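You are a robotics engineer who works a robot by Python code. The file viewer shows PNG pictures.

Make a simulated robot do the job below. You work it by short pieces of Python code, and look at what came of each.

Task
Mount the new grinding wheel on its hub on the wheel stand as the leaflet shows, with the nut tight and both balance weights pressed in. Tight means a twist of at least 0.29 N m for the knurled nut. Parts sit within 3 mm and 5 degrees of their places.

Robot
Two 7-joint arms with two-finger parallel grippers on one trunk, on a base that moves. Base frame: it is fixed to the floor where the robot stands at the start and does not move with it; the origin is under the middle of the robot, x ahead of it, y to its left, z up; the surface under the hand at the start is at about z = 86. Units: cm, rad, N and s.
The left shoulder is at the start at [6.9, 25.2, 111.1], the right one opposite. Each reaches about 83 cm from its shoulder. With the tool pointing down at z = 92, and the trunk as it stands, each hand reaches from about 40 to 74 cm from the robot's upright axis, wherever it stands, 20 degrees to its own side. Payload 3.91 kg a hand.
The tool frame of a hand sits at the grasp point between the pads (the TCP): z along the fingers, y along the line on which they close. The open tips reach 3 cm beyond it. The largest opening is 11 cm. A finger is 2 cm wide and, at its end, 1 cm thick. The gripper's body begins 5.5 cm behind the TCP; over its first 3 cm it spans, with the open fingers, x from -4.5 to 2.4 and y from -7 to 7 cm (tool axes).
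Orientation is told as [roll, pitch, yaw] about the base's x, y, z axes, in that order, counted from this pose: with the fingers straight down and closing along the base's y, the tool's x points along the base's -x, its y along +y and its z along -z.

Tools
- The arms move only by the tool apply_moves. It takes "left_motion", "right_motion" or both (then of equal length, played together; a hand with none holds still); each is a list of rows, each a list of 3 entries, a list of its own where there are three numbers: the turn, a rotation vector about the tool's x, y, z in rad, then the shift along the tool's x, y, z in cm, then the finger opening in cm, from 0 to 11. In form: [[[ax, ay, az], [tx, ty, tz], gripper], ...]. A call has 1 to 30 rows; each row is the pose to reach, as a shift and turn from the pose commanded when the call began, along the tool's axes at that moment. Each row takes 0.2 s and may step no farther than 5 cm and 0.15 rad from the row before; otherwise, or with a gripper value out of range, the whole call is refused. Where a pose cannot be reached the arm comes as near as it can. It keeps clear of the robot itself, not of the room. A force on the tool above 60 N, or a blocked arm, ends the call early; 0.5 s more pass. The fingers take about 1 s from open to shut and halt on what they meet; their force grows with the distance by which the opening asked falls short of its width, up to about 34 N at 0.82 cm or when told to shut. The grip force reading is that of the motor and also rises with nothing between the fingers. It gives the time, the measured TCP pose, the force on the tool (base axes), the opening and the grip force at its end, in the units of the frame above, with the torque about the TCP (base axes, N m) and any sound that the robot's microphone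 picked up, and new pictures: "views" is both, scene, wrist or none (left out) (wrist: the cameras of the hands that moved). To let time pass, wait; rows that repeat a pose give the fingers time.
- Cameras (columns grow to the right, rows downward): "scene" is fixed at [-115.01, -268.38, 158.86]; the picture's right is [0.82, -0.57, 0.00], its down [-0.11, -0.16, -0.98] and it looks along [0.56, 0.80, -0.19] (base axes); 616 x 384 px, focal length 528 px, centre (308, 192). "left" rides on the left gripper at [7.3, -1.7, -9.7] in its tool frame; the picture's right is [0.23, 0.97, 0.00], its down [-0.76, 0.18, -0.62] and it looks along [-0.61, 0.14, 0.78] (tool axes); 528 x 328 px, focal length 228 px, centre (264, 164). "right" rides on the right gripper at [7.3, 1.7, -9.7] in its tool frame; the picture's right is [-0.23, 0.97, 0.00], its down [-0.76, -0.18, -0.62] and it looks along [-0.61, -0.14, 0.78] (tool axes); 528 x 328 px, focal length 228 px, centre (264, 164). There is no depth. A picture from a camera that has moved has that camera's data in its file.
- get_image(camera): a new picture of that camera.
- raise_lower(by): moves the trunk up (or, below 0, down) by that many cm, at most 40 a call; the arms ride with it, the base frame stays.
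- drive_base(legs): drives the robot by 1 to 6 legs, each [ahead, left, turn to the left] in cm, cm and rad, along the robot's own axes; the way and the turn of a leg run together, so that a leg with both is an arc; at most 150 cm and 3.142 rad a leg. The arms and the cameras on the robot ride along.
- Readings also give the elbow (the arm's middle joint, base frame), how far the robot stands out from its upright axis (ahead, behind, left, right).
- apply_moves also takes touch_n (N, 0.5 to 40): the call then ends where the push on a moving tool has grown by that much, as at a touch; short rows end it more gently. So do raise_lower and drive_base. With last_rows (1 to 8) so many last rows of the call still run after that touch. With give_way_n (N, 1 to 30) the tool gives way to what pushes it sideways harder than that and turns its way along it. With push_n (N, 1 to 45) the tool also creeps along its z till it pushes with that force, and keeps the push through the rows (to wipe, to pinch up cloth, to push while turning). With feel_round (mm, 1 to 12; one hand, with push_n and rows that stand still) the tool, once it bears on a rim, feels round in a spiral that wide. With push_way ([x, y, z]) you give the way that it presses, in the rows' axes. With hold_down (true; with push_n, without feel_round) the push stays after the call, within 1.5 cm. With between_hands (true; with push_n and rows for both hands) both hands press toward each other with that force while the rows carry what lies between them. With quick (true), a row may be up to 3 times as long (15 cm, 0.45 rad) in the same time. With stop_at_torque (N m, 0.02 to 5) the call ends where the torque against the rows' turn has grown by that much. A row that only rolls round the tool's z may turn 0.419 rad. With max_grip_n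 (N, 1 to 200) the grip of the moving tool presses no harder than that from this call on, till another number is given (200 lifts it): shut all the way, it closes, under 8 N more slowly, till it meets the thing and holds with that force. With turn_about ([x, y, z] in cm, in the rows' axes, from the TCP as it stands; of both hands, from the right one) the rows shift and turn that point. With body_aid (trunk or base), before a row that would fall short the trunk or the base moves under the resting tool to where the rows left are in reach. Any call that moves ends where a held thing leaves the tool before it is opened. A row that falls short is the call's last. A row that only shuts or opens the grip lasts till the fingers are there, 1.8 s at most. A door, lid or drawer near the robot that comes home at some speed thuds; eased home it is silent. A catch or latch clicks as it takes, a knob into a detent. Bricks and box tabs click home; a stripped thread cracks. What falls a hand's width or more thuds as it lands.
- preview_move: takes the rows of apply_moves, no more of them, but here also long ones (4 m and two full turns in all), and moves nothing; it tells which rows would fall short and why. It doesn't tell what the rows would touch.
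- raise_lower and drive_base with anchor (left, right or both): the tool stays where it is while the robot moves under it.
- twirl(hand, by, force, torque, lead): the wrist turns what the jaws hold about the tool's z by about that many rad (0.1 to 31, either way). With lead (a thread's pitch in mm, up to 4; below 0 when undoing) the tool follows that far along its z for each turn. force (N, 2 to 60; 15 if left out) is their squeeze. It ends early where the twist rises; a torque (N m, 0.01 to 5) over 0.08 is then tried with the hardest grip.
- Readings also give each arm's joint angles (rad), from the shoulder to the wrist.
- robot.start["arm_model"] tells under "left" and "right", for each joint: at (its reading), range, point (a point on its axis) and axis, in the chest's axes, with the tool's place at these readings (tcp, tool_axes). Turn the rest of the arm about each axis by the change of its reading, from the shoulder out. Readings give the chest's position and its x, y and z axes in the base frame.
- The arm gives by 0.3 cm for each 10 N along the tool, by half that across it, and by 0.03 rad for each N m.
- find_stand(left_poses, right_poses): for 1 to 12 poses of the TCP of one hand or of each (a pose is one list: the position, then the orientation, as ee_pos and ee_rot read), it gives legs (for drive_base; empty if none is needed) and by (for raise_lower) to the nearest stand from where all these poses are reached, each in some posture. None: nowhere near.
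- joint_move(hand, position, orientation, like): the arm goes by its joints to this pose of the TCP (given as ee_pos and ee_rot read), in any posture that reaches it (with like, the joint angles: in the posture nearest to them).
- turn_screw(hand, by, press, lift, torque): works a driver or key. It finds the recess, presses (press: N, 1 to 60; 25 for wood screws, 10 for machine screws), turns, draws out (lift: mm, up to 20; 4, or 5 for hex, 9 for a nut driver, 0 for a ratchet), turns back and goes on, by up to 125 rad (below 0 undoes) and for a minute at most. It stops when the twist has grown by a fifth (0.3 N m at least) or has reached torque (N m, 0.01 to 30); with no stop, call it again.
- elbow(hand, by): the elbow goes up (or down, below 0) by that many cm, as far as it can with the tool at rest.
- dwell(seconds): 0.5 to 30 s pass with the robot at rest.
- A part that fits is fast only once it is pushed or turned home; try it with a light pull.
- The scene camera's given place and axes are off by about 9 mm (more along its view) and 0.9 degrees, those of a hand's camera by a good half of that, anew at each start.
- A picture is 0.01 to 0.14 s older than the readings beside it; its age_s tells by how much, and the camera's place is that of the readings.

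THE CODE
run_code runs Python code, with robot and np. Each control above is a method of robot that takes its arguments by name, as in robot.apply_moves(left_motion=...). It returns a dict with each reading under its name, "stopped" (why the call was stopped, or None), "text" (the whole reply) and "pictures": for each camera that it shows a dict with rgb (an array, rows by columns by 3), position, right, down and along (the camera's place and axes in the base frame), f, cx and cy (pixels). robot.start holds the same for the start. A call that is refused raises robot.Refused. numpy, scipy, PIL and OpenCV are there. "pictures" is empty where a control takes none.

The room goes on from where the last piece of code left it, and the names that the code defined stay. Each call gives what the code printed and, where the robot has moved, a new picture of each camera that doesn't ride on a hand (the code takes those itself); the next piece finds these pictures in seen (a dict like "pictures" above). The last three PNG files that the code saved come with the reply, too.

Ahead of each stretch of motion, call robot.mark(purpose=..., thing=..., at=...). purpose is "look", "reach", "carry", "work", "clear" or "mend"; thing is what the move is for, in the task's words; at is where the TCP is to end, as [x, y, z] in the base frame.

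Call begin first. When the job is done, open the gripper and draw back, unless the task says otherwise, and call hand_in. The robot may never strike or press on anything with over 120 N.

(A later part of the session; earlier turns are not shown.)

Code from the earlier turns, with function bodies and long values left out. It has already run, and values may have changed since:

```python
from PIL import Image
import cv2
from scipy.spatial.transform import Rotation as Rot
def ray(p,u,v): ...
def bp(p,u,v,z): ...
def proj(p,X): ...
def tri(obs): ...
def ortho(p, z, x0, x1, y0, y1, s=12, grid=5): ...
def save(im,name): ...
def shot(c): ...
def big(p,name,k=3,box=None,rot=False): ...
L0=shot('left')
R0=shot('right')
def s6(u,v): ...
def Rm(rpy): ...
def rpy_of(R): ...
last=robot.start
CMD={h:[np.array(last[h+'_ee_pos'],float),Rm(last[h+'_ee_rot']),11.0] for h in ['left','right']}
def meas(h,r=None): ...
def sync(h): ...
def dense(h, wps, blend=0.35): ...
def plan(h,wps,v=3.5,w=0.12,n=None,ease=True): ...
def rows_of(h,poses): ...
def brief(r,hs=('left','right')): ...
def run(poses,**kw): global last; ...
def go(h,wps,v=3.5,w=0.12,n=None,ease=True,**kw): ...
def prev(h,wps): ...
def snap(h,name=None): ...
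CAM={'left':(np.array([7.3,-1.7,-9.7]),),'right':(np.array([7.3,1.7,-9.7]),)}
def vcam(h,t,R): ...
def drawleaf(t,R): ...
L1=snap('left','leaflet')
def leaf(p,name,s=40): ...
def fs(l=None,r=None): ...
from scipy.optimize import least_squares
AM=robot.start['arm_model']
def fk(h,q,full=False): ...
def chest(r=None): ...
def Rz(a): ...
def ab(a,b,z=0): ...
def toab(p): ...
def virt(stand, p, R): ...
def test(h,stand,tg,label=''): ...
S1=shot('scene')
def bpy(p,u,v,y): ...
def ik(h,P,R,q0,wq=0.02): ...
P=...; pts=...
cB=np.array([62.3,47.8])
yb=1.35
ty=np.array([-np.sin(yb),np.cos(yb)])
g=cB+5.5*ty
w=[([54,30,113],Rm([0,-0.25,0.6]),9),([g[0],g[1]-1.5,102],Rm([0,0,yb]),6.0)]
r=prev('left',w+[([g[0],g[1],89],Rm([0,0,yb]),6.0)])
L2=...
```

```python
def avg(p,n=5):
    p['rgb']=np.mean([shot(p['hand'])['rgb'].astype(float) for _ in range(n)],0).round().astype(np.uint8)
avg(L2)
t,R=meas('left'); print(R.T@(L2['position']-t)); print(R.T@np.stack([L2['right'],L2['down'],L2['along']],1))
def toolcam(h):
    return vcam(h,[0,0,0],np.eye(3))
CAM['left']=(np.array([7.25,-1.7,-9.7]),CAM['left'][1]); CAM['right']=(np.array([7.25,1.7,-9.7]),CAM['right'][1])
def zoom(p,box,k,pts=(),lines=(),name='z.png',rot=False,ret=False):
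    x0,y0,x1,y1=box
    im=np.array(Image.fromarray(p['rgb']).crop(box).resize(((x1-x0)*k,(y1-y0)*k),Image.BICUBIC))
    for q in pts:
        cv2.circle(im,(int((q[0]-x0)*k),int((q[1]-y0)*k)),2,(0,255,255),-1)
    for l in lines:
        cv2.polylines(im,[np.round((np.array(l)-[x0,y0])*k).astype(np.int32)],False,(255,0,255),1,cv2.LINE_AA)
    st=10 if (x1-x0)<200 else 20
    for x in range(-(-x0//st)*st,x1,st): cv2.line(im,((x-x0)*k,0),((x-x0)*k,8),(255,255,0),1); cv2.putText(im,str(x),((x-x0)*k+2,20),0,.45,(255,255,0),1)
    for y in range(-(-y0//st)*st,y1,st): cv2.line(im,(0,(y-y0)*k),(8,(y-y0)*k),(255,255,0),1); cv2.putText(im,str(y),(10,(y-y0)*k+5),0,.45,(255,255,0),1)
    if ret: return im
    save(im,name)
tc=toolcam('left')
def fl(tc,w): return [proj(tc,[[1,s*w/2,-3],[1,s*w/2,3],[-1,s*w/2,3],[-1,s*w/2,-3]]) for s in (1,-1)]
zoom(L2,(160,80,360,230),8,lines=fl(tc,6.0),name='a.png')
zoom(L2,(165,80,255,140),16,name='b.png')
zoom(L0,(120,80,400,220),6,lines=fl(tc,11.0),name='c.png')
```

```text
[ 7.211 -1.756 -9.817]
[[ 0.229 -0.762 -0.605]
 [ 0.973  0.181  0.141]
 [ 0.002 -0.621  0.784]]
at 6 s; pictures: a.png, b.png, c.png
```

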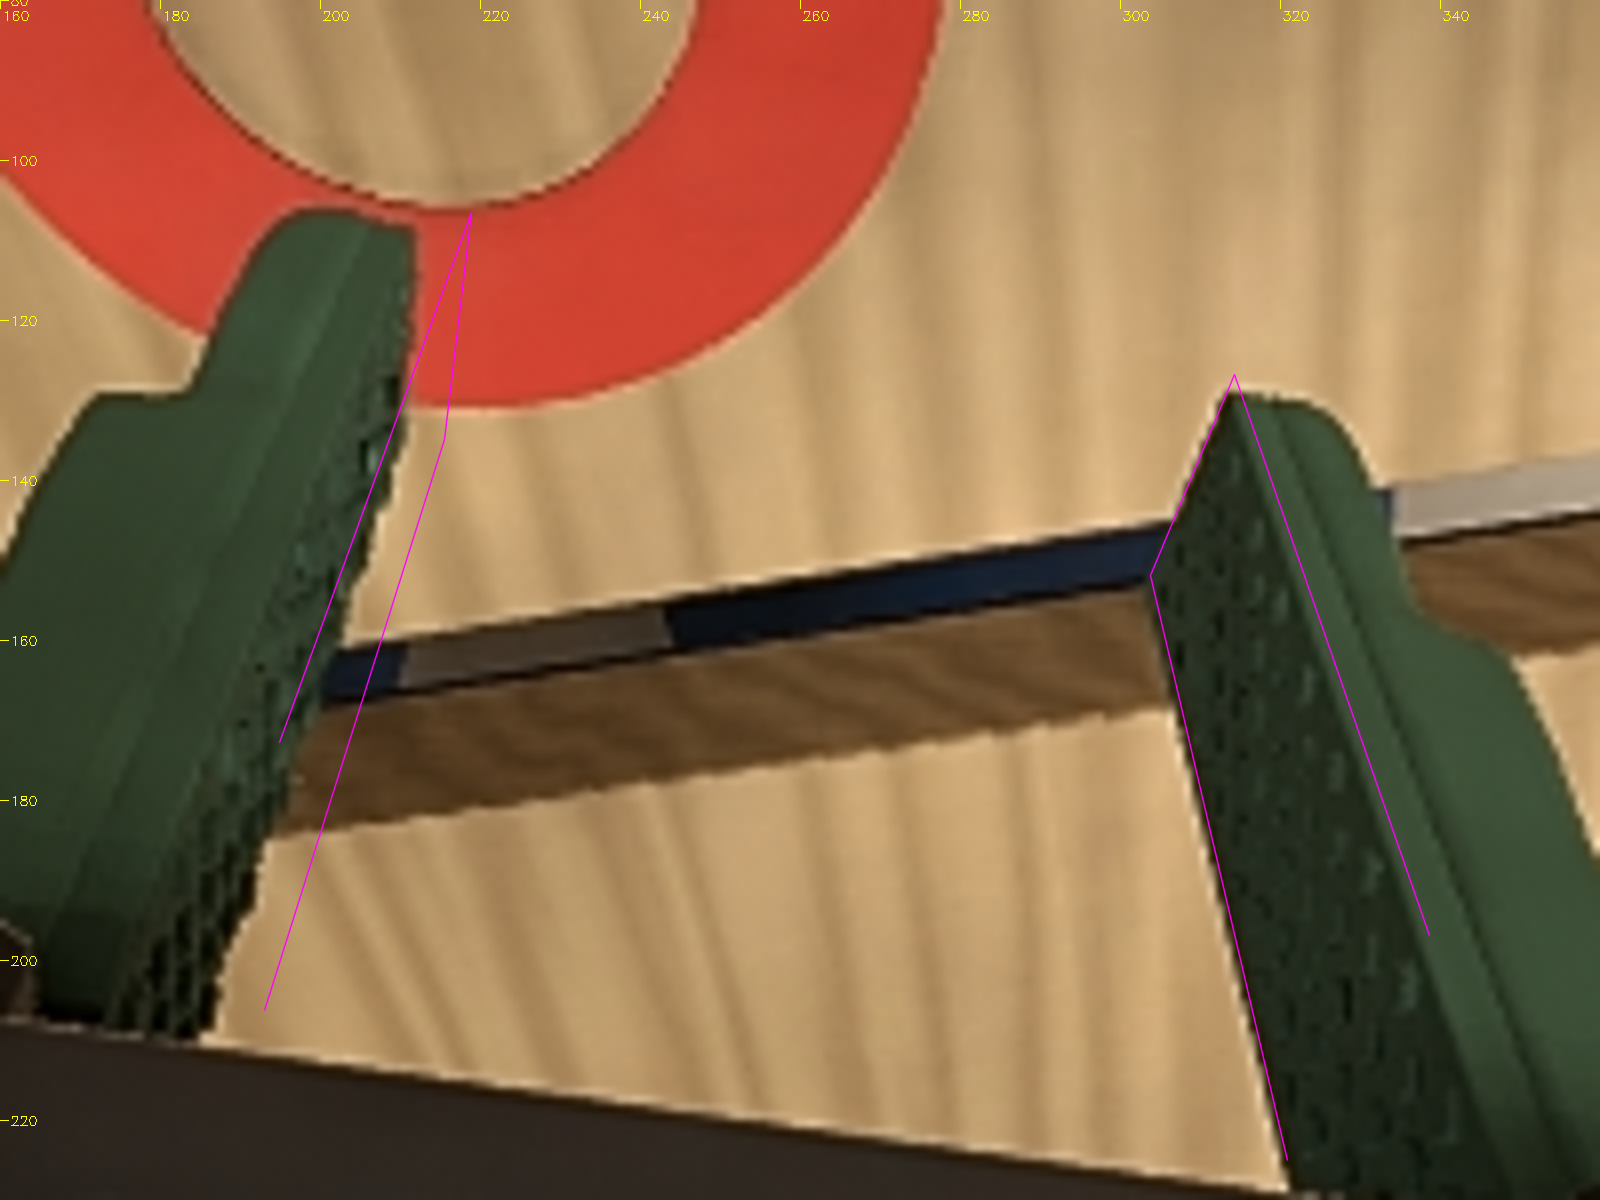

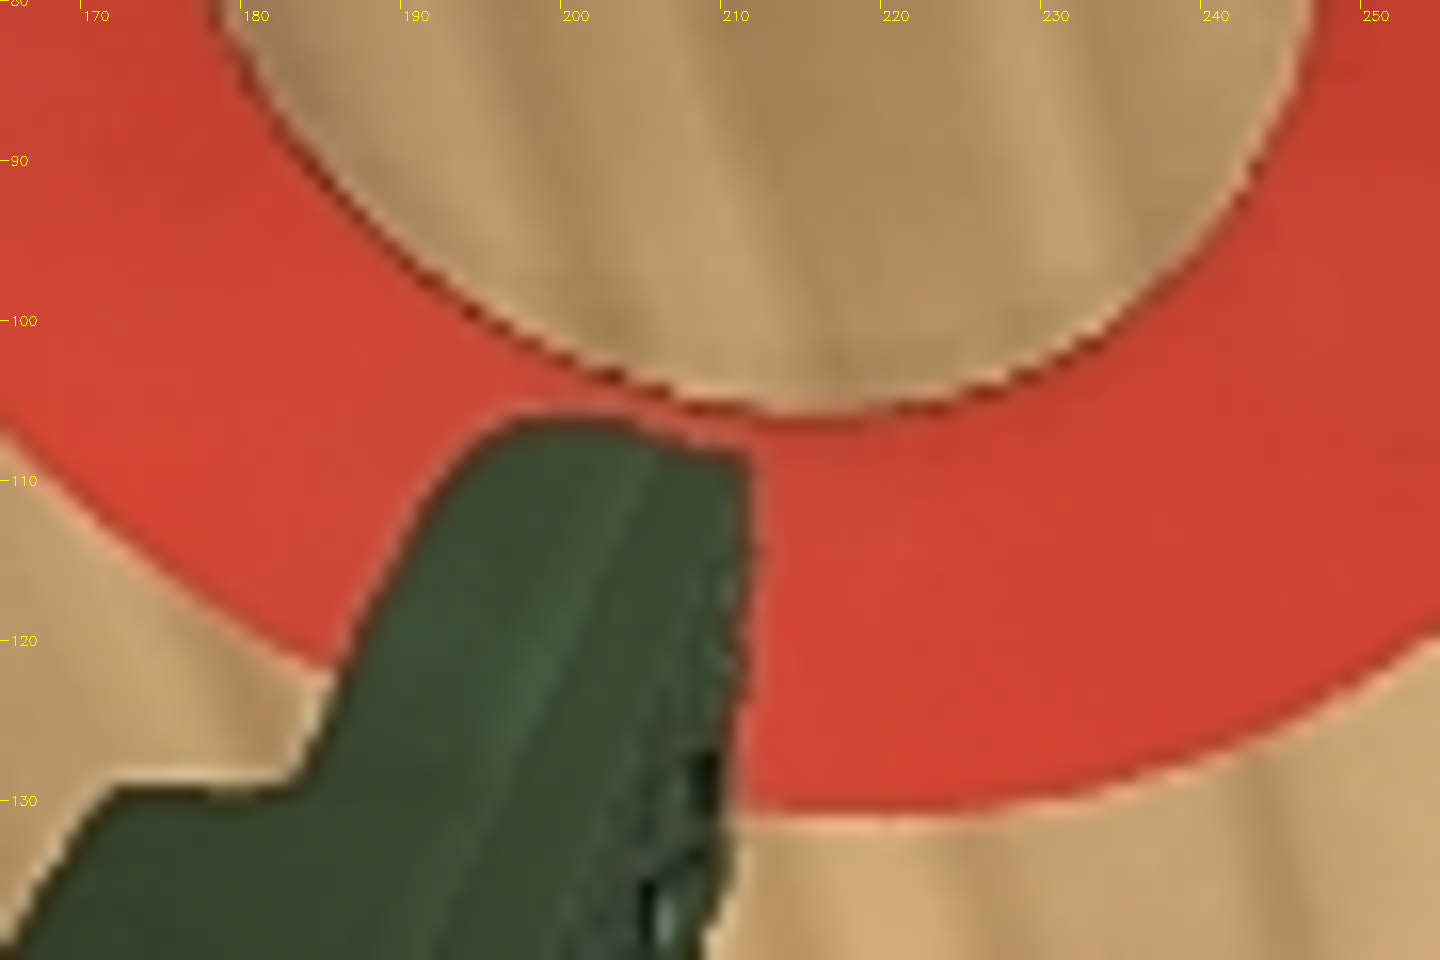

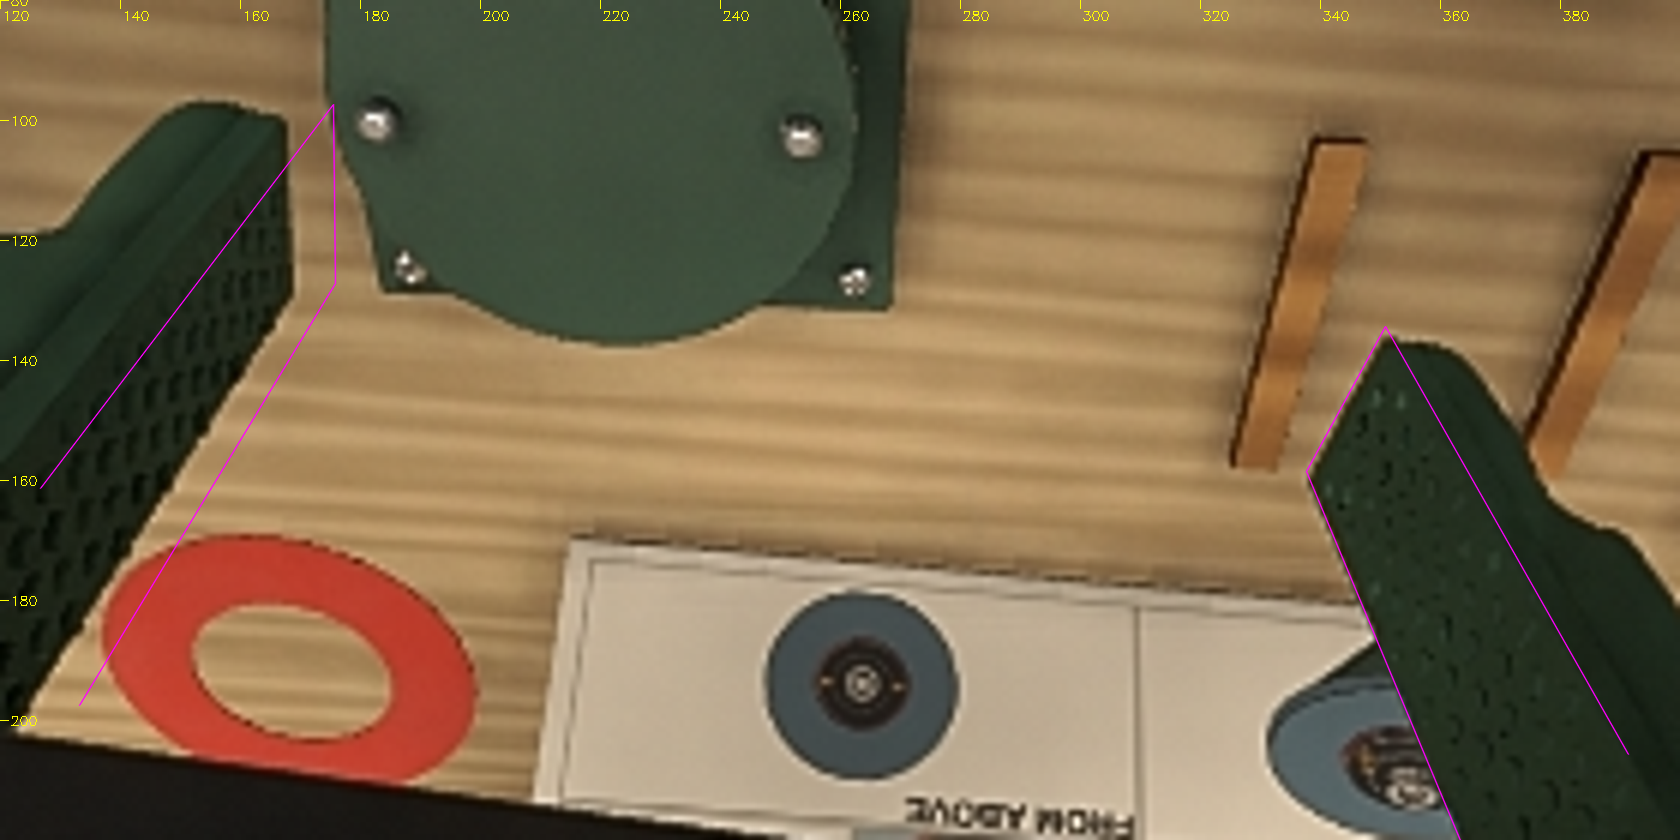

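```python
from scipy.ndimage import map_coordinates
PAR={}   # name -> [value, prior mean, prior sigma]
def par(name,val,sig):
    val=np.atleast_1d(np.array(val,float)); PAR[name]=[val.copy(),val.copy(),np.ones_like(val)*sig]
def V(name): return PAR[name][0]
for h in ('left','right'):
    par('cam_'+h,np.zeros(6),np.array([.35,.35,.35,.006,.006,.006]))
par('zt',86,0.5); par('fg',[0.17,1.0,3.0],np.array([.08,.05,.08]))
def cc(p):
    # calibrated camera
    d=V('cam_'+p['hand']); A=np.stack([p['right'],p['down'],p['along']],1)
    pos=p['position']+A@d[:3]; A=A@Rot.from_rotvec(d[3:]).as_matrix()
    k='v_'+str(p.get('name'))
    if k in PAR:
        n=V(k); pos=pos+n[:3]; A=Rot.from_rotvec(n[3:]).as_matrix()@A
    o=dict(p); o.update(position=pos,right=A[:,0],down=A[:,1],along=A[:,2]); return o
def tcam(h):
    c=toolcam(h); c['hand']=h; c['name']='tool'; return cc(c)
def vnoise(p,sp=0.05,sr=0.002): par('v_'+p['name'],np.zeros(6),np.array([sp]*3+[sr]*3))
def circ(c,r,a,Rm_=None):
    a=np.asarray(a); d=np.stack([np.cos(a),np.sin(a),0*a],-1)*r
    if Rm_ is not None: d=d@Rm_.T
    return np.array(c)+d
def gmask(p,uv,w=None):
    u,v=uv[:,0],uv[:,1]
    lim=(202+u*0.113) if p['hand']=='left' else (202+(528-u)*0.113)
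    return (u>2)&(u<526)&(v>2)&(v<lim-6)
def edges(p,c,r,a0=0,a1=360,n=60,hw=3.,Rm_=None,chan=None,sign=0,minG=6,cam=None,ok=None):
    q=cam or cc(p); a=np.radians(np.linspace(a0,a1,n,endpoint=False))
    uv=proj(q,circ(c,r,a,Rm_)); tg=proj(q,circ(c,r,a+1e-3,Rm_))-uv; tg/=np.linalg.norm(tg,axis=1)[:,None]
    nr=np.stack([tg[:,1],-tg[:,0]],1); out=proj(q,circ(c,r*1.01,a,Rm_))-uv; nr*=np.sign((nr*out).sum(1))[:,None]
    s=np.arange(-hw-1,hw+1.01,.125); im=p['rgb'].astype(float); res=[]
    m=gmask(p,uv)
    for i in np.where(m)[0]:
        pr=0
        for o in (-.7,0,.7):
            xy=uv[i]+s[:,None]*nr[i]+o*tg[i]-.5
            pr=pr+np.stack([map_coordinates(im[...,k],[xy[:,1],xy[:,0]],order=1,mode='nearest') for k in range(3)],1)/3
        g=pr[8:]-pr[:-8]; ss=s[4:-4]
        G=np.linalg.norm(g,axis=1) if chan is None else (g@np.array(chan,float))*(sign or 1)
        if chan is not None and sign==0: G=np.abs(G)
        j=np.argmax(G)
        if G[j]<minG or j<2 or j>len(G)-3: continue
        if ok is not None and not ok(pr[max(j+4-14,0)],pr[min(j+4+14,len(pr)-1)]): continue
        lo,hi=max(j-6,0),min(j+7,len(G)); wv=np.clip(G[lo:hi]-.5*G[j],0,None)
        res.append(uv[i]+nr[i]*(wv@ss[lo:hi])/wv.sum())
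    return np.array(res).reshape(-1,2)
def cres(q,uv,c,r,Rm_=None):
    # image distance (px) of edge points from a circle
    M=np.eye(3) if Rm_ is None else Rm_
    d=q['along']+np.outer((uv[:,0]-q['cx'])/q['f'],q['right'])+np.outer((uv[:,1]-q['cy'])/q['f'],q['down'])
    t=((np.array(c)-q['position'])@M[:,2])/(d@M[:,2]); X=(q['position']+d*t[:,None]-c)@M
    a=np.arctan2(X[:,1],X[:,0]); p0=proj(q,circ(c,r,a,M)); tg=proj(q,circ(c,r,a+1e-3,M))-p0; tg/=np.linalg.norm(tg,axis=1)[:,None]
    return (uv-p0)[:,0]*tg[:,1]-(uv-p0)[:,1]*tg[:,0]
OBS={}
def ocirc(key,p,uv,fn,sig=0.3):
    k=max(1,np.sqrt(len(uv)/15))
    if len(uv): OBS[key]=(lambda: cres(cc(p),uv,*fn()),sig*k)
def opt(key,p,uv,fn,sig=0.4): OBS[key]=(lambda: (proj(cc(p),fn())-np.array(uv)).ravel(),sig)
def solve(names=None,keys=None,show=True):
    names=names or list(PAR); keys=keys or list(OBS)
    sz=[len(PAR[n][0]) for n in names]; ix=np.cumsum([0]+sz)
    def put(x):
        for i,n in enumerate(names): PAR[n][0]=x[ix[i]:ix[i+1]].copy()
    def rob(r): return np.sign(r)*np.sqrt(2*4*(np.sqrt(1+r*r/4)-1))
    def f(x):
        put(x); return np.concatenate([rob(OBS[k][0]()/OBS[k][1]) for k in keys]+[(PAR[n][0]-PAR[n][1])/PAR[n][2] for n in names])
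    x0=np.concatenate([PAR[n][0] for n in names]); sc=np.concatenate([np.minimum(PAR[n][2],1) for n in names])
    s=least_squares(f,x0,x_scale=sc,max_nfev=30); put(s.x)
    sd=np.sqrt(np.diag(np.linalg.inv(s.jac.T@s.jac)))
    if show:
        for i,n in enumerate(names):
            if show is True or n in show: print(n,PAR[n][0].round(4),'+-',sd[ix[i]:ix[i+1]].round(3))
        print({k:round(float(np.sqrt(np.mean(OBS[k][0]()**2))),2) for k in keys})
L0['name']='L0'; R0['name']='R0'; L1['name']='L1'; L2['name']='L2'
for p in (L0,L1,L2): vnoise(p)
par('bl',[62.7,47.7],2); par('blr',[7.35,3.92],.3); par('br',[73.3,-18.3],2)
isred=lambda c: c[0]>1.9*c[1] and c[0]>110
iswood=lambda c: c[0]>110 and 1.05*c[1]<c[0]<1.6*c[1]
def add_ring(p,nm,z=None,hw=4):
    zf=z or (lambda: V('zt')[0]+.1)
    for j in (0,1):
        fn=lambda j=j: ([*V(nm),zf()],V('blr')[j])
        uv=edges(p,*fn(),n=72,hw=hw,chan=[0,1,.5],sign=1 if j==0 else -1,minG=20,ok=(lambda a,b: isred(a) and not isred(b) and b[0]>90) if j==0 else (lambda a,b: isred(b) and not isred(a) and a[0]>90))
        ocirc(f"{p['name']}_{nm}{j}",p,uv,fn)
for p in (L0,L1,L2): add_ring(p,'bl')
add_ring(L0,'br')
def ofing(key,h,w,sx,sy,uv,sig=.6):
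    OBS[key]=(lambda: proj(tcam(h),[sx*V('fg')[1],sy*(w/2+V('fg')[0]),V('fg')[2]])-np.array(uv),sig)
ofing('f1','left',6,1,-1,(211.8,108.0)); ofing('f2','left',6,1,1,(313.2,128.8)); ofing('f3','left',6,-1,1,(303.2,153.3))
ofing('f4','left',11,1,-1,(167.8,99.3)); ofing('f5','left',11,-1,-1,(168.8,129.0)); ofing('f6','left',11,1,1,(350.5,135.8)); ofing('f7','left',11,-1,1,(338,160))
solve()
for p in (L0,L1,L2): add_ring(p,'bl',hw=2)
add_ring(L0,'br',hw=2)
solve()
a=ortho(cc(L0),V('zt')[0],45,80,35,65,25,1); b=ortho(cc(L1),V('zt')[0],45,80,35,65,25,1); c=ortho(cc(L2),V('zt')[0],45,80,35,65,25,1)
save(np.hstack([a,b,c]),'a.png')
```

```text
cam_left [ 0.229 -0.114  0.277  0.002 -0.002  0.008] +- [0.039 0.057 0.105 0.002 0.002 0.002]
cam_right [ 0.  0.  0.  0. -0. -0.] +- [0.35  0.35  0.35  0.006 0.006 0.006]
zt [85.944] +- [0.134]
fg [0.113 0.978 3.001] +- [0.034 0.017 0.076]
v_L0 [ 0.01   0.002  0.005  0.001  0.    -0.001] +- [0.049 0.049 0.048 0.002 0.002 0.002]
v_L1 [ 0.012 -0.016 -0.    -0.001 -0.001 -0.001] +- [0.048 0.048 0.048 0.002 0.002 0.002]
v_L2 [-0.021  0.014 -0.004 -0.     0.001  0.   ] +- [0.049 0.049 0.047 0.002 0.002 0.002]
bl [62.485 47.555] +- [0.083 0.102]
blr [7.242 3.837] +- [0.026 0.016]
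br [ 72.719 -18.165] +- [0.201 0.099]
{'L0_bl0': 0.22, 'L0_bl1': 0.24, 'L1_bl0': 0.21, 'L1_bl1': 0.28, 'L2_bl0': 0.2, 'L2_bl1': 0.24, 'L0_br0': 0.19, 'L0_br1': 0.16, 'f1': 0.19, 'f2': 0.26, 'f3': 0.14, 'f4': 0.2, 'f5': 0.1, 'f6': 0.14, 'f7': 0.15}
cam_left [ 0.241 -0.114  0.29   0.002 -0.003  0.008] +- [0.039 0.057 0.106 0.002 0.002 0.002]
cam_right [-0.  0. -0. -0. -0.  0.] +- [0.35  0.35  0.35  0.006 0.006 0.006]
zt [85.881] +- [0.135]
fg [0.111 0.978 3.01 ] +- [0.034 0.017 0.076]
v_L0 [ 0.004 -0.002  0.008  0.001 -0.    -0.   ] +- [0.049 0.049 0.048 0.002 0.002 0.002]
v_L1 [ 0.019 -0.008 -0.003 -0.001 -0.001 -0.001] +- [0.048 0.048 0.048 0.002 0.002 0.002]
v_L2 [-0.023  0.009 -0.004 -0.     0.001  0.   ] +- [0.049 0.049 0.047 0.002 0.002 0.002]
bl [62.502 47.558] +- [0.083 0.103]
blr [7.257 3.845] +- [0.026 0.016]
br [ 72.784 -18.204] +- [0.202 0.099]
{'L0_bl0': 0.19, 'L0_bl1': 0.26, 'L1_bl0': 0.18, 'L1_bl1': 0.25, 'L2_bl0': 0.2, 'L2_bl1': 0.25, 'L0_br0': 0.18, 'L0_br1': 0.16, 'f1': 0.18, 'f2': 0.24, 'f3': 0.15, 'f4': 0.2, 'f5': 0.11, 'f6': 0.15, 'f7': 0.13}
at 6 s; pictures: none, as the robot has not moved
```

```python
g=V('bl')+5.48*ty; print(g)
RB=Rm([0,0,yb])
go('left',[([g[0],g[1],95],RB,4.8),([g[0],g[1],89.7],RB,4.6)],v=3)
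L3=snap('left','L3'); avg(L3); vnoise(L3); add_ring(L3,'bl',hw=3)
solve(show=['cam_left','zt','bl','blr','v_L3'])
q=cc(L3); print('tool from cam', q['position']-np.stack([q['right'],q['down'],q['along']],1)@(np.stack([tcam('left')[k] for k in ('right','down','along')],1).T@tcam('left')['position']))
big(L3,'l3.png',3,rot=True)
```

```text
[57.155 48.758]
t 7.4 stopped None
  left [57.45, 48.79, 90.05] [0.006, 0.001, 1.347] F [0.2, 0.5, 0.2] T [-0.02, 0.01, 0.0] w 4.63 0.0 q [2.087, 1.019, -1.662, 1.222, -1.536, 1.503, -1.592]
  > left joints allow a turn about the tool's z of: [1.396, -4.538]
cam_left [ 0.208 -0.099  0.344  0.004 -0.001  0.009] +- [0.033 0.053 0.102 0.002 0.002 0.002]
zt [85.864] +- [0.118]
bl [62.468 47.526] +- [0.05  0.076]
blr [7.242 3.836] +- [0.021 0.012]
v_L3 [-0.009  0.019  0.005 -0.     0.003  0.   ] +- [0.042 0.042 0.04  0.002 0.002 0.002]
{'L0_bl0': 0.2, 'L0_bl1': 0.25, 'L1_bl0': 0.19, 'L1_bl1': 0.25, 'L2_bl0': 0.19, 'L2_bl1': 0.24, 'L0_br0': 0.17, 'L0_br1': 0.17, 'f1': 0.26, 'f2': 0.27, 'f3': 0.14, 'f4': 0.25, 'f5': 0.12, 'f6': 0.15, 'f7': 0.13, 'L3_bl0': 0.31, 'L3_bl1': 0.33}
tool from cam [57.467 48.787 89.974]
at 7 s; pictures: scene, l3.png
```

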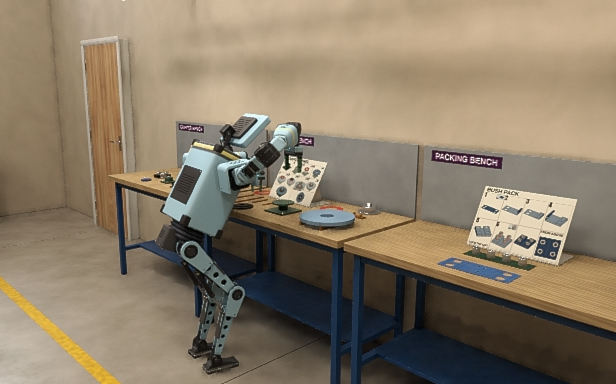

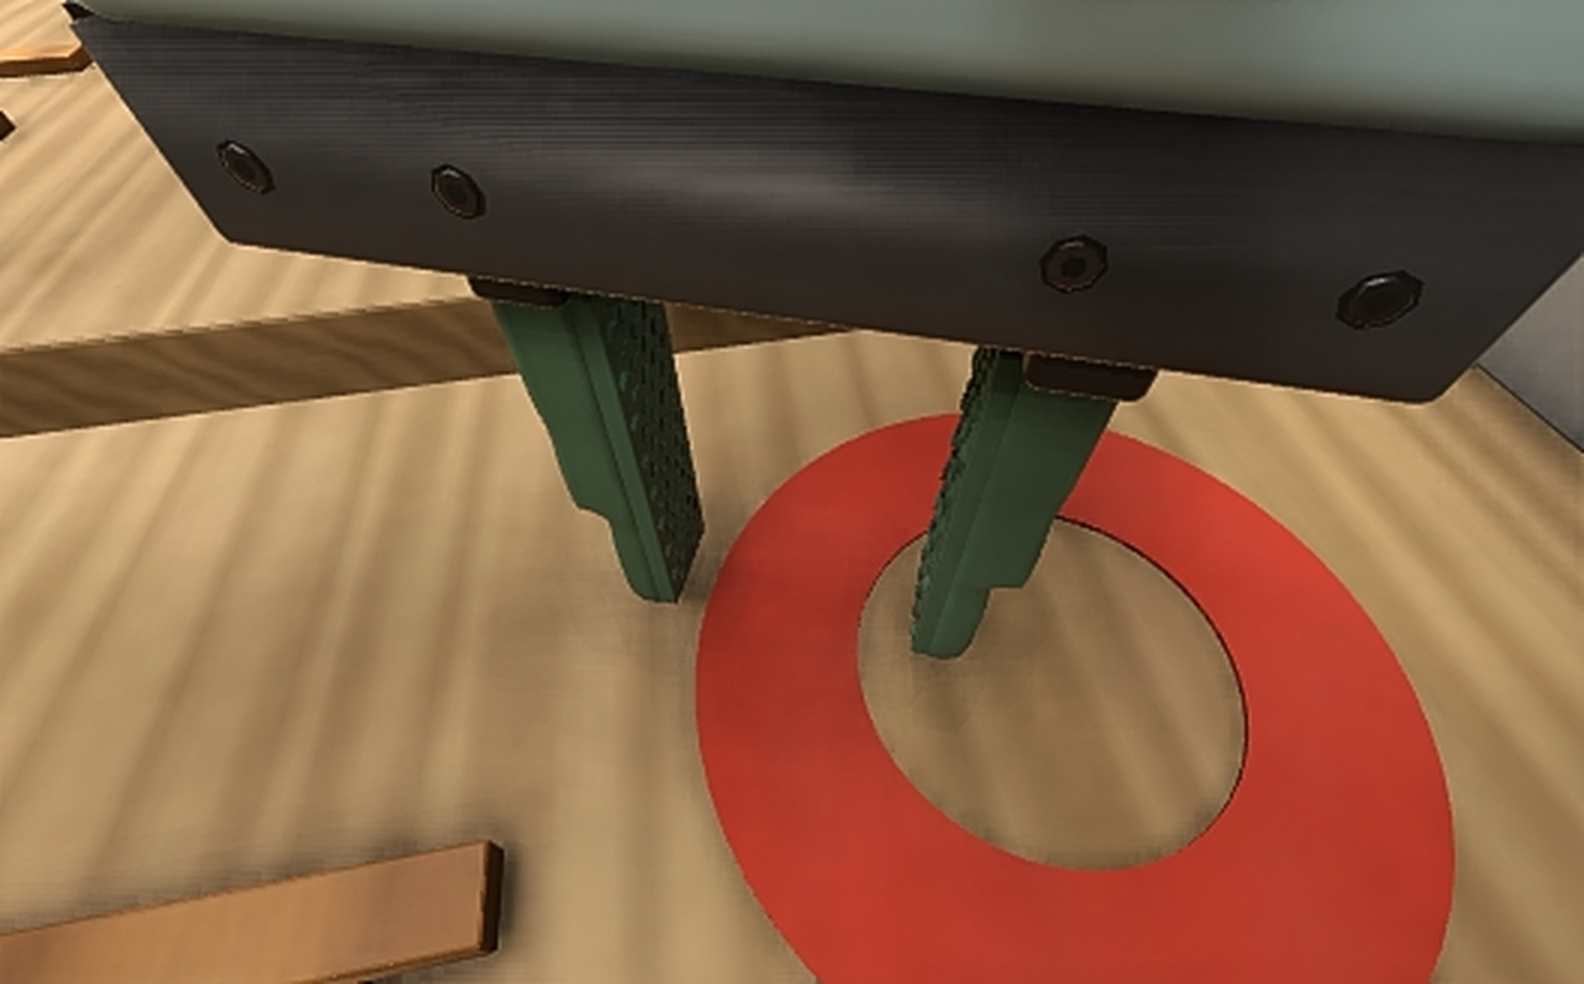

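```python
sync('left')
g=V('bl')+5.48*ty
RB=Rm([0.002,0,yb])
ps=[([g[0],g[1],z],RB,4.4) for z in (89.6,89.35,89.2,89.1,89.0,88.9,88.8,88.7,88.6)]
r=run({'left':ps},touch_n=2.0,max_grip_n=4)
print(r['text'])
L4=snap('left','L4'); big(L4,'l4.png',3,rot=True)
```

```text
t 8.9 stopped stopped in row 5 (left hand): the force on the tool changed by as much as was asked; the commanded pose now lies on the row's line, as far along as the tool got
  left [56.93, 48.7, 89.05] [-0.008, -0.004, 1.348] F [0.3, 1.3, 1.0] T [0.01, 0.02, -0.03] w 4.38 0.1 q [2.07, 1.042, -1.662, 1.264, -1.548, 1.471, -1.571]
  > left joints allow a turn about the tool's z of: [1.396, -4.538]
  > stopped in row 5 (left hand): the force on the tool changed by as much as was asked; the commanded pose now lies on the row's line, as far along as the tool got
t: 8.9
left_ee_pos: [56.93, 48.7, 89.05]
left_ee_rot: [-0.008, -0.004, 1.348]
left_wrist_force: [0.3, 1.3, 1.0]
left_wrist_torque: [0.01, 0.02, -0.03]
left_grip_width: 4.38
left_grip_force: 0.1
left_joint angles: [2.07, 1.042, -1.662, 1.264, -1.548, 1.471, -1.571]
left_elbow: [26.59, 52.39, 110.93]
right_ee_pos: [31.69, -38.42, 118.53]
right_ee_rot: [0.0, 0.001, -0.001]
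right_wrist_force: [0.3, -0.5, -0.3]
right_wrist_torque: [0.0, 0.02, 0.04]
right_grip_width: 10.99
right_grip_force: 0.0
right_joint angles: [0.644, 2.035, 0.468, 2.044, -0.853, 1.838, -2.487]
right_elbow: [7.27, -54.13, 127.42]
left joints allow a turn about the tool's z of: [1.396, -4.538]
trunk travel left (down, up): [-37.6, 13.8]
robot x, y, heading: [0.1, 0.33, 0.001]
stands out: [62.9, 29.9, 58.9, 62.3]
chest position: [5.12, -0.03, 112.11]
chest axes: [[0.8756, 0.0, -0.4831], [0.0, 1.0, 0.0], [0.4831, 0.0, 0.8756]]
stopped in row 5 (left hand): the force on the tool changed by as much as was asked; the commanded pose now lies on the row's line, as far along as the tool got
at 9 s; pictures: scene, l4.png
```

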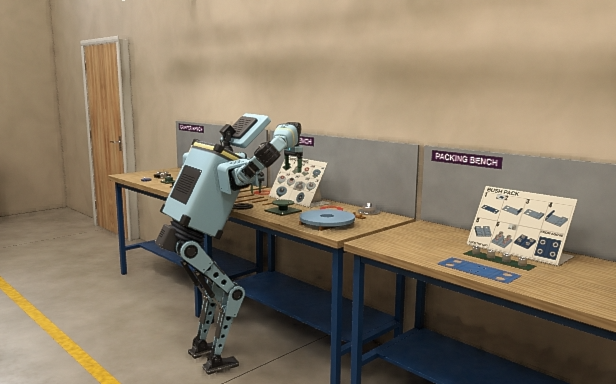

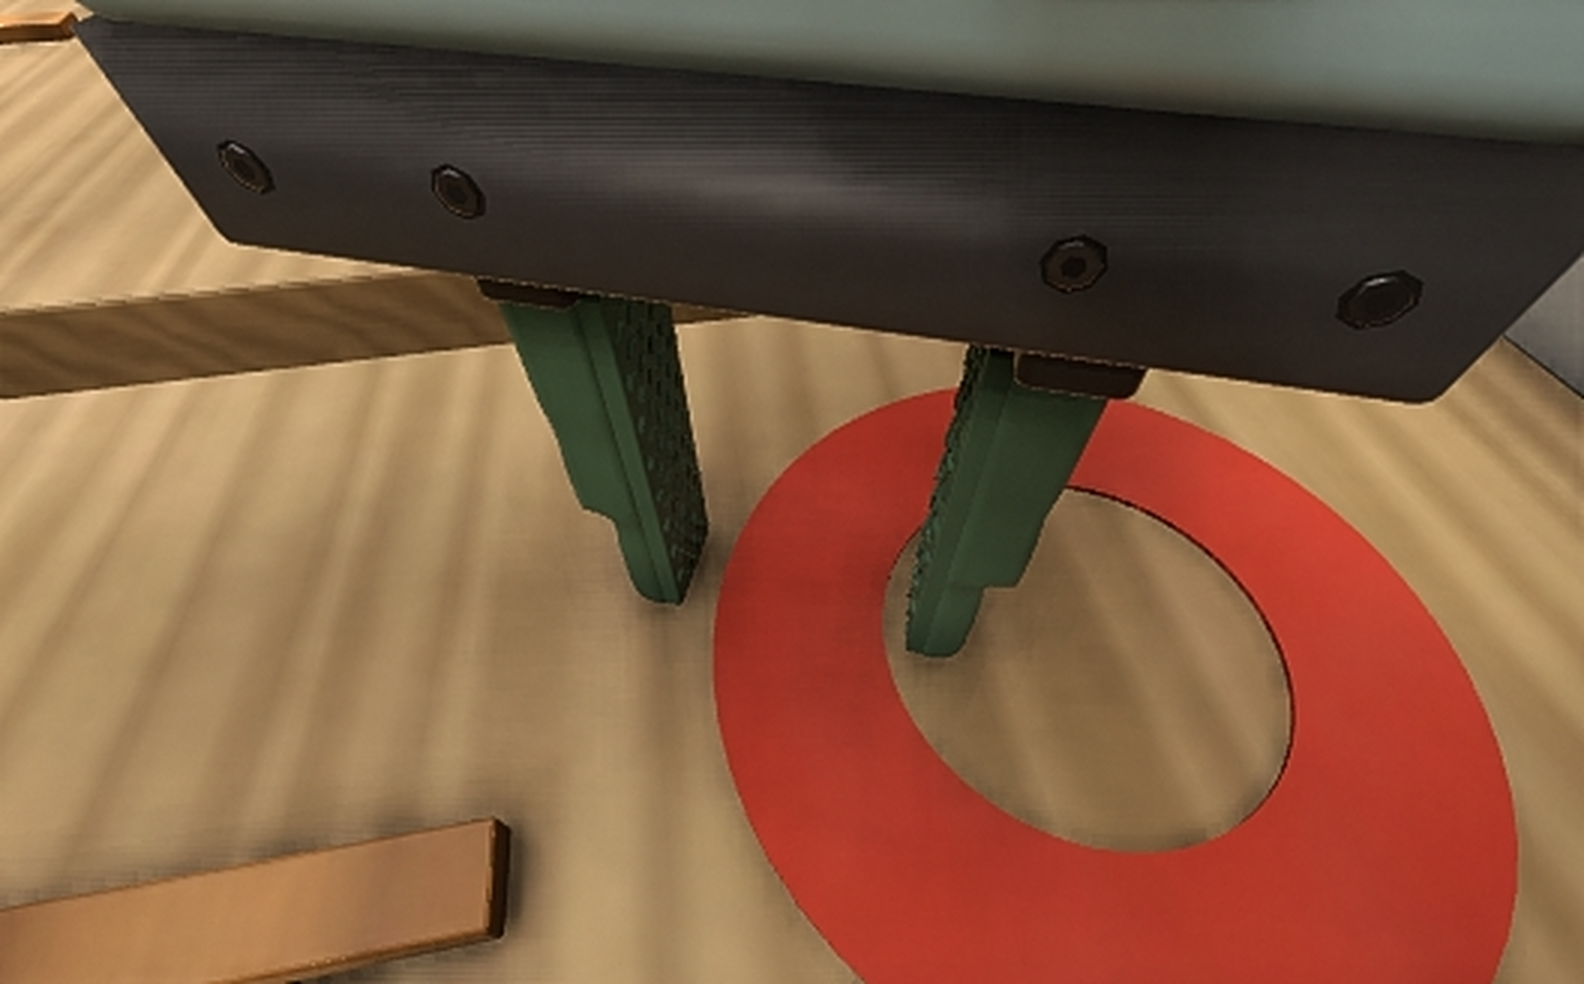

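```python
p,R,_=CMD['left']
robot.mark(purpose='reach',thing='blotter (left one)',at=p.tolist())
ps=[(p,R,4.4),(p,R,4.2),(p,R,0),(p,R,0)]
r=run({'left':ps},push_n=2.5,max_grip_n=5)
L5=snap('left','L5'); big(L5,'l5.png',3,rot=True)
```

```text
t 10.8 stopped None
  left [56.95, 48.67, 89.03] [0.001, -0.002, 1.357] F [-1.1, 0.3, 1.8] T [-0.08, 0.01, -0.04] w 3.27 4.4 q [2.068, 1.035, -1.662, 1.253, -1.545, 1.478, -1.569]
  > left joints allow a turn about the tool's z of: [1.396, -4.538]
at 11 s; pictures: scene, l5.png
```

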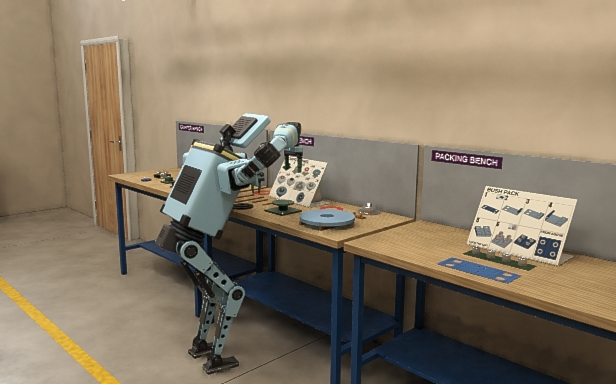

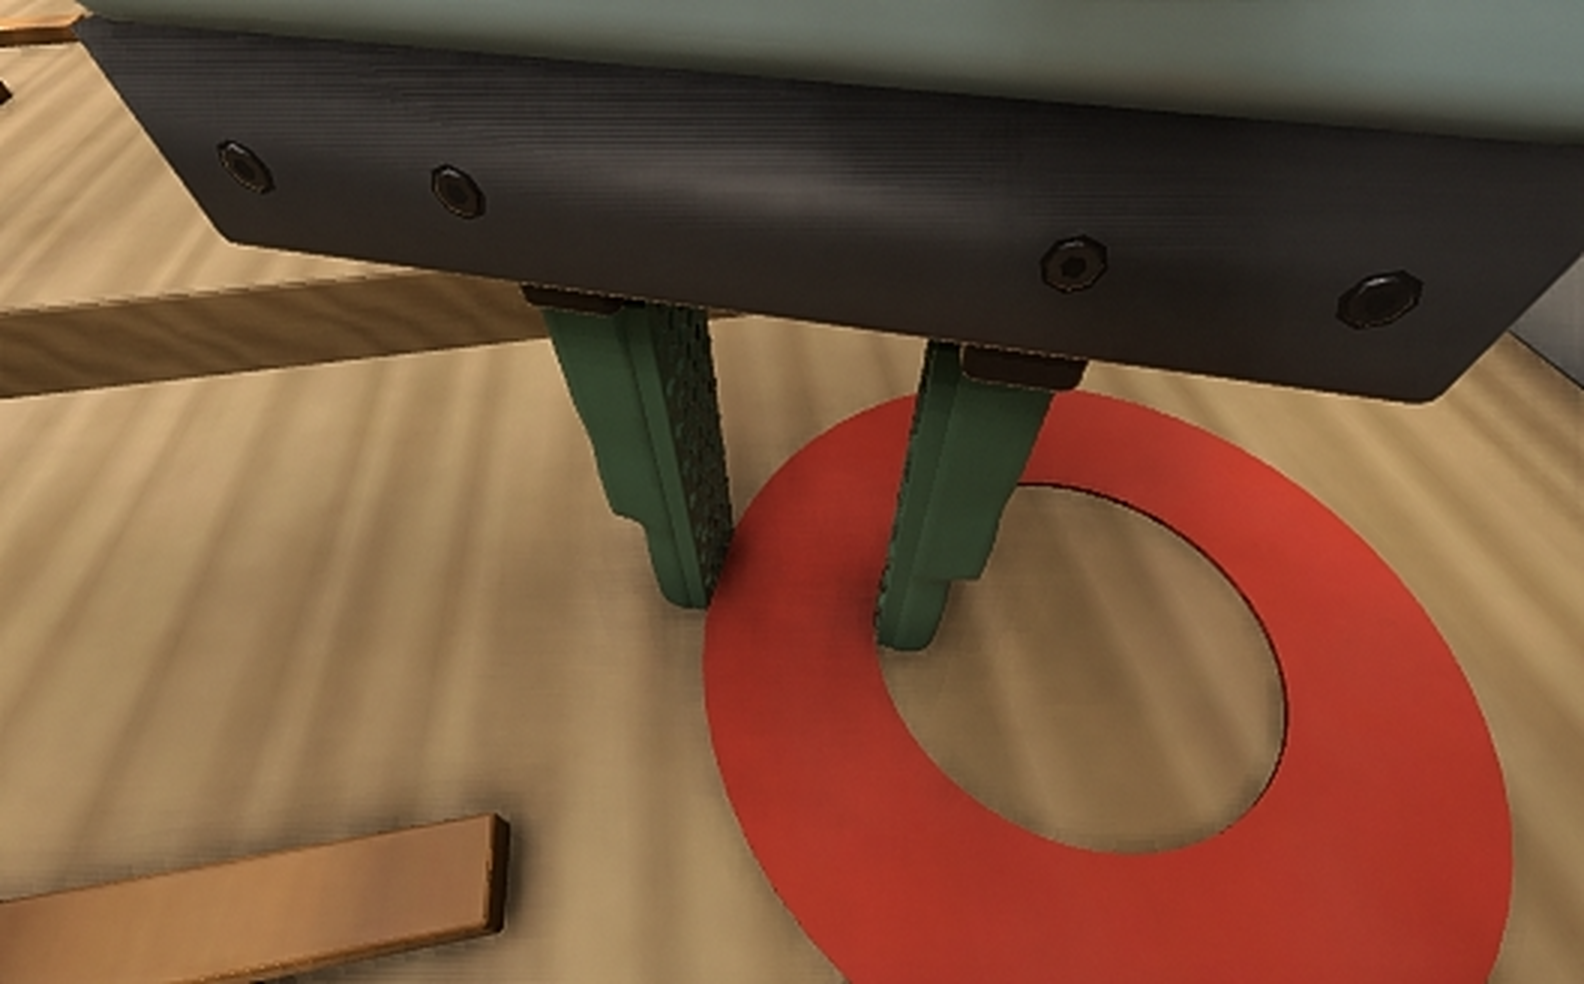

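```python
p,R,_=CMD['left']
robot.mark(purpose='carry',thing='blotter (first)',at=[p[0],p[1],96])
ps=[(p+[0,0,dz],R,0) for dz in (0.3,0.9,2,3.6,5.2,6.4,7)]
r=run({'left':ps})
L6=snap('left','L6'); avg(L6); big(L6,'l6.png',3,rot=True)
def toolview(p):
    q=dict(tcam(p['hand'])); q['rgb']=p['rgb']; return q
def ring_in_hand(p,x0=(0,-5.5,2.95,0,0),show=None):
    q=toolview(p); x=np.array(x0,float)
    M=lambda x: Rot.from_rotvec([x[3],x[4],0]).as_matrix()
    for hw in (8,4,2):
        E=[edges(p,x[:3],V('blr')[j],n=120,hw=hw,Rm_=M(x),chan=[-.6,1,.5],sign=1 if j==0 else -1,minG=20,cam=q,ok=(lambda a,b: isred(a) and not isred(b) and b[0]>b[1]*.98) if j==0 else (lambda a,b: isred(b) and not isred(a) and a[0]>a[1]*.98)) for j in (0,1)]
        f=lambda x: np.concatenate([cres(q,E[j],x[:3],V('blr')[j],M(x)) for j in (0,1)])
        s=least_squares(f,x,loss='soft_l1',f_scale=.3); x=s.x
    print('ring in tool frame',x,'n',[len(e_) for e_ in E],'rms',np.sqrt(np.mean(s.fun**2)))
    if show: zoom(p,(0,0,400,240),4,pts=np.vstack(E),name=show)
    return x
x5=ring_in_hand(L5); x6=ring_in_hand(L6,show='z.png')
```

```text
t 12.6 stopped None
  left [56.94, 48.7, 95.88] [0.001, -0.002, 1.357] F [0.8, -0.7, -0.5] T [0.03, 0.04, 0.01] w 3.27 4.1 q [2.175, 1.035, -1.611, 1.255, -1.539, 1.628, -1.567]
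  > left joints allow a turn about the tool's z of: [1.396, -4.538]
ring in tool frame [-0.016 -5.428  3.009  0.003 -0.004] n [75, 85] rms 0.328377970831804
ring in tool frame [-0.016 -5.432  3.059  0.012 -0.005] n [59, 73] rms 0.4616985713526677
at 13 s; pictures: scene, l6.png, z.png
```

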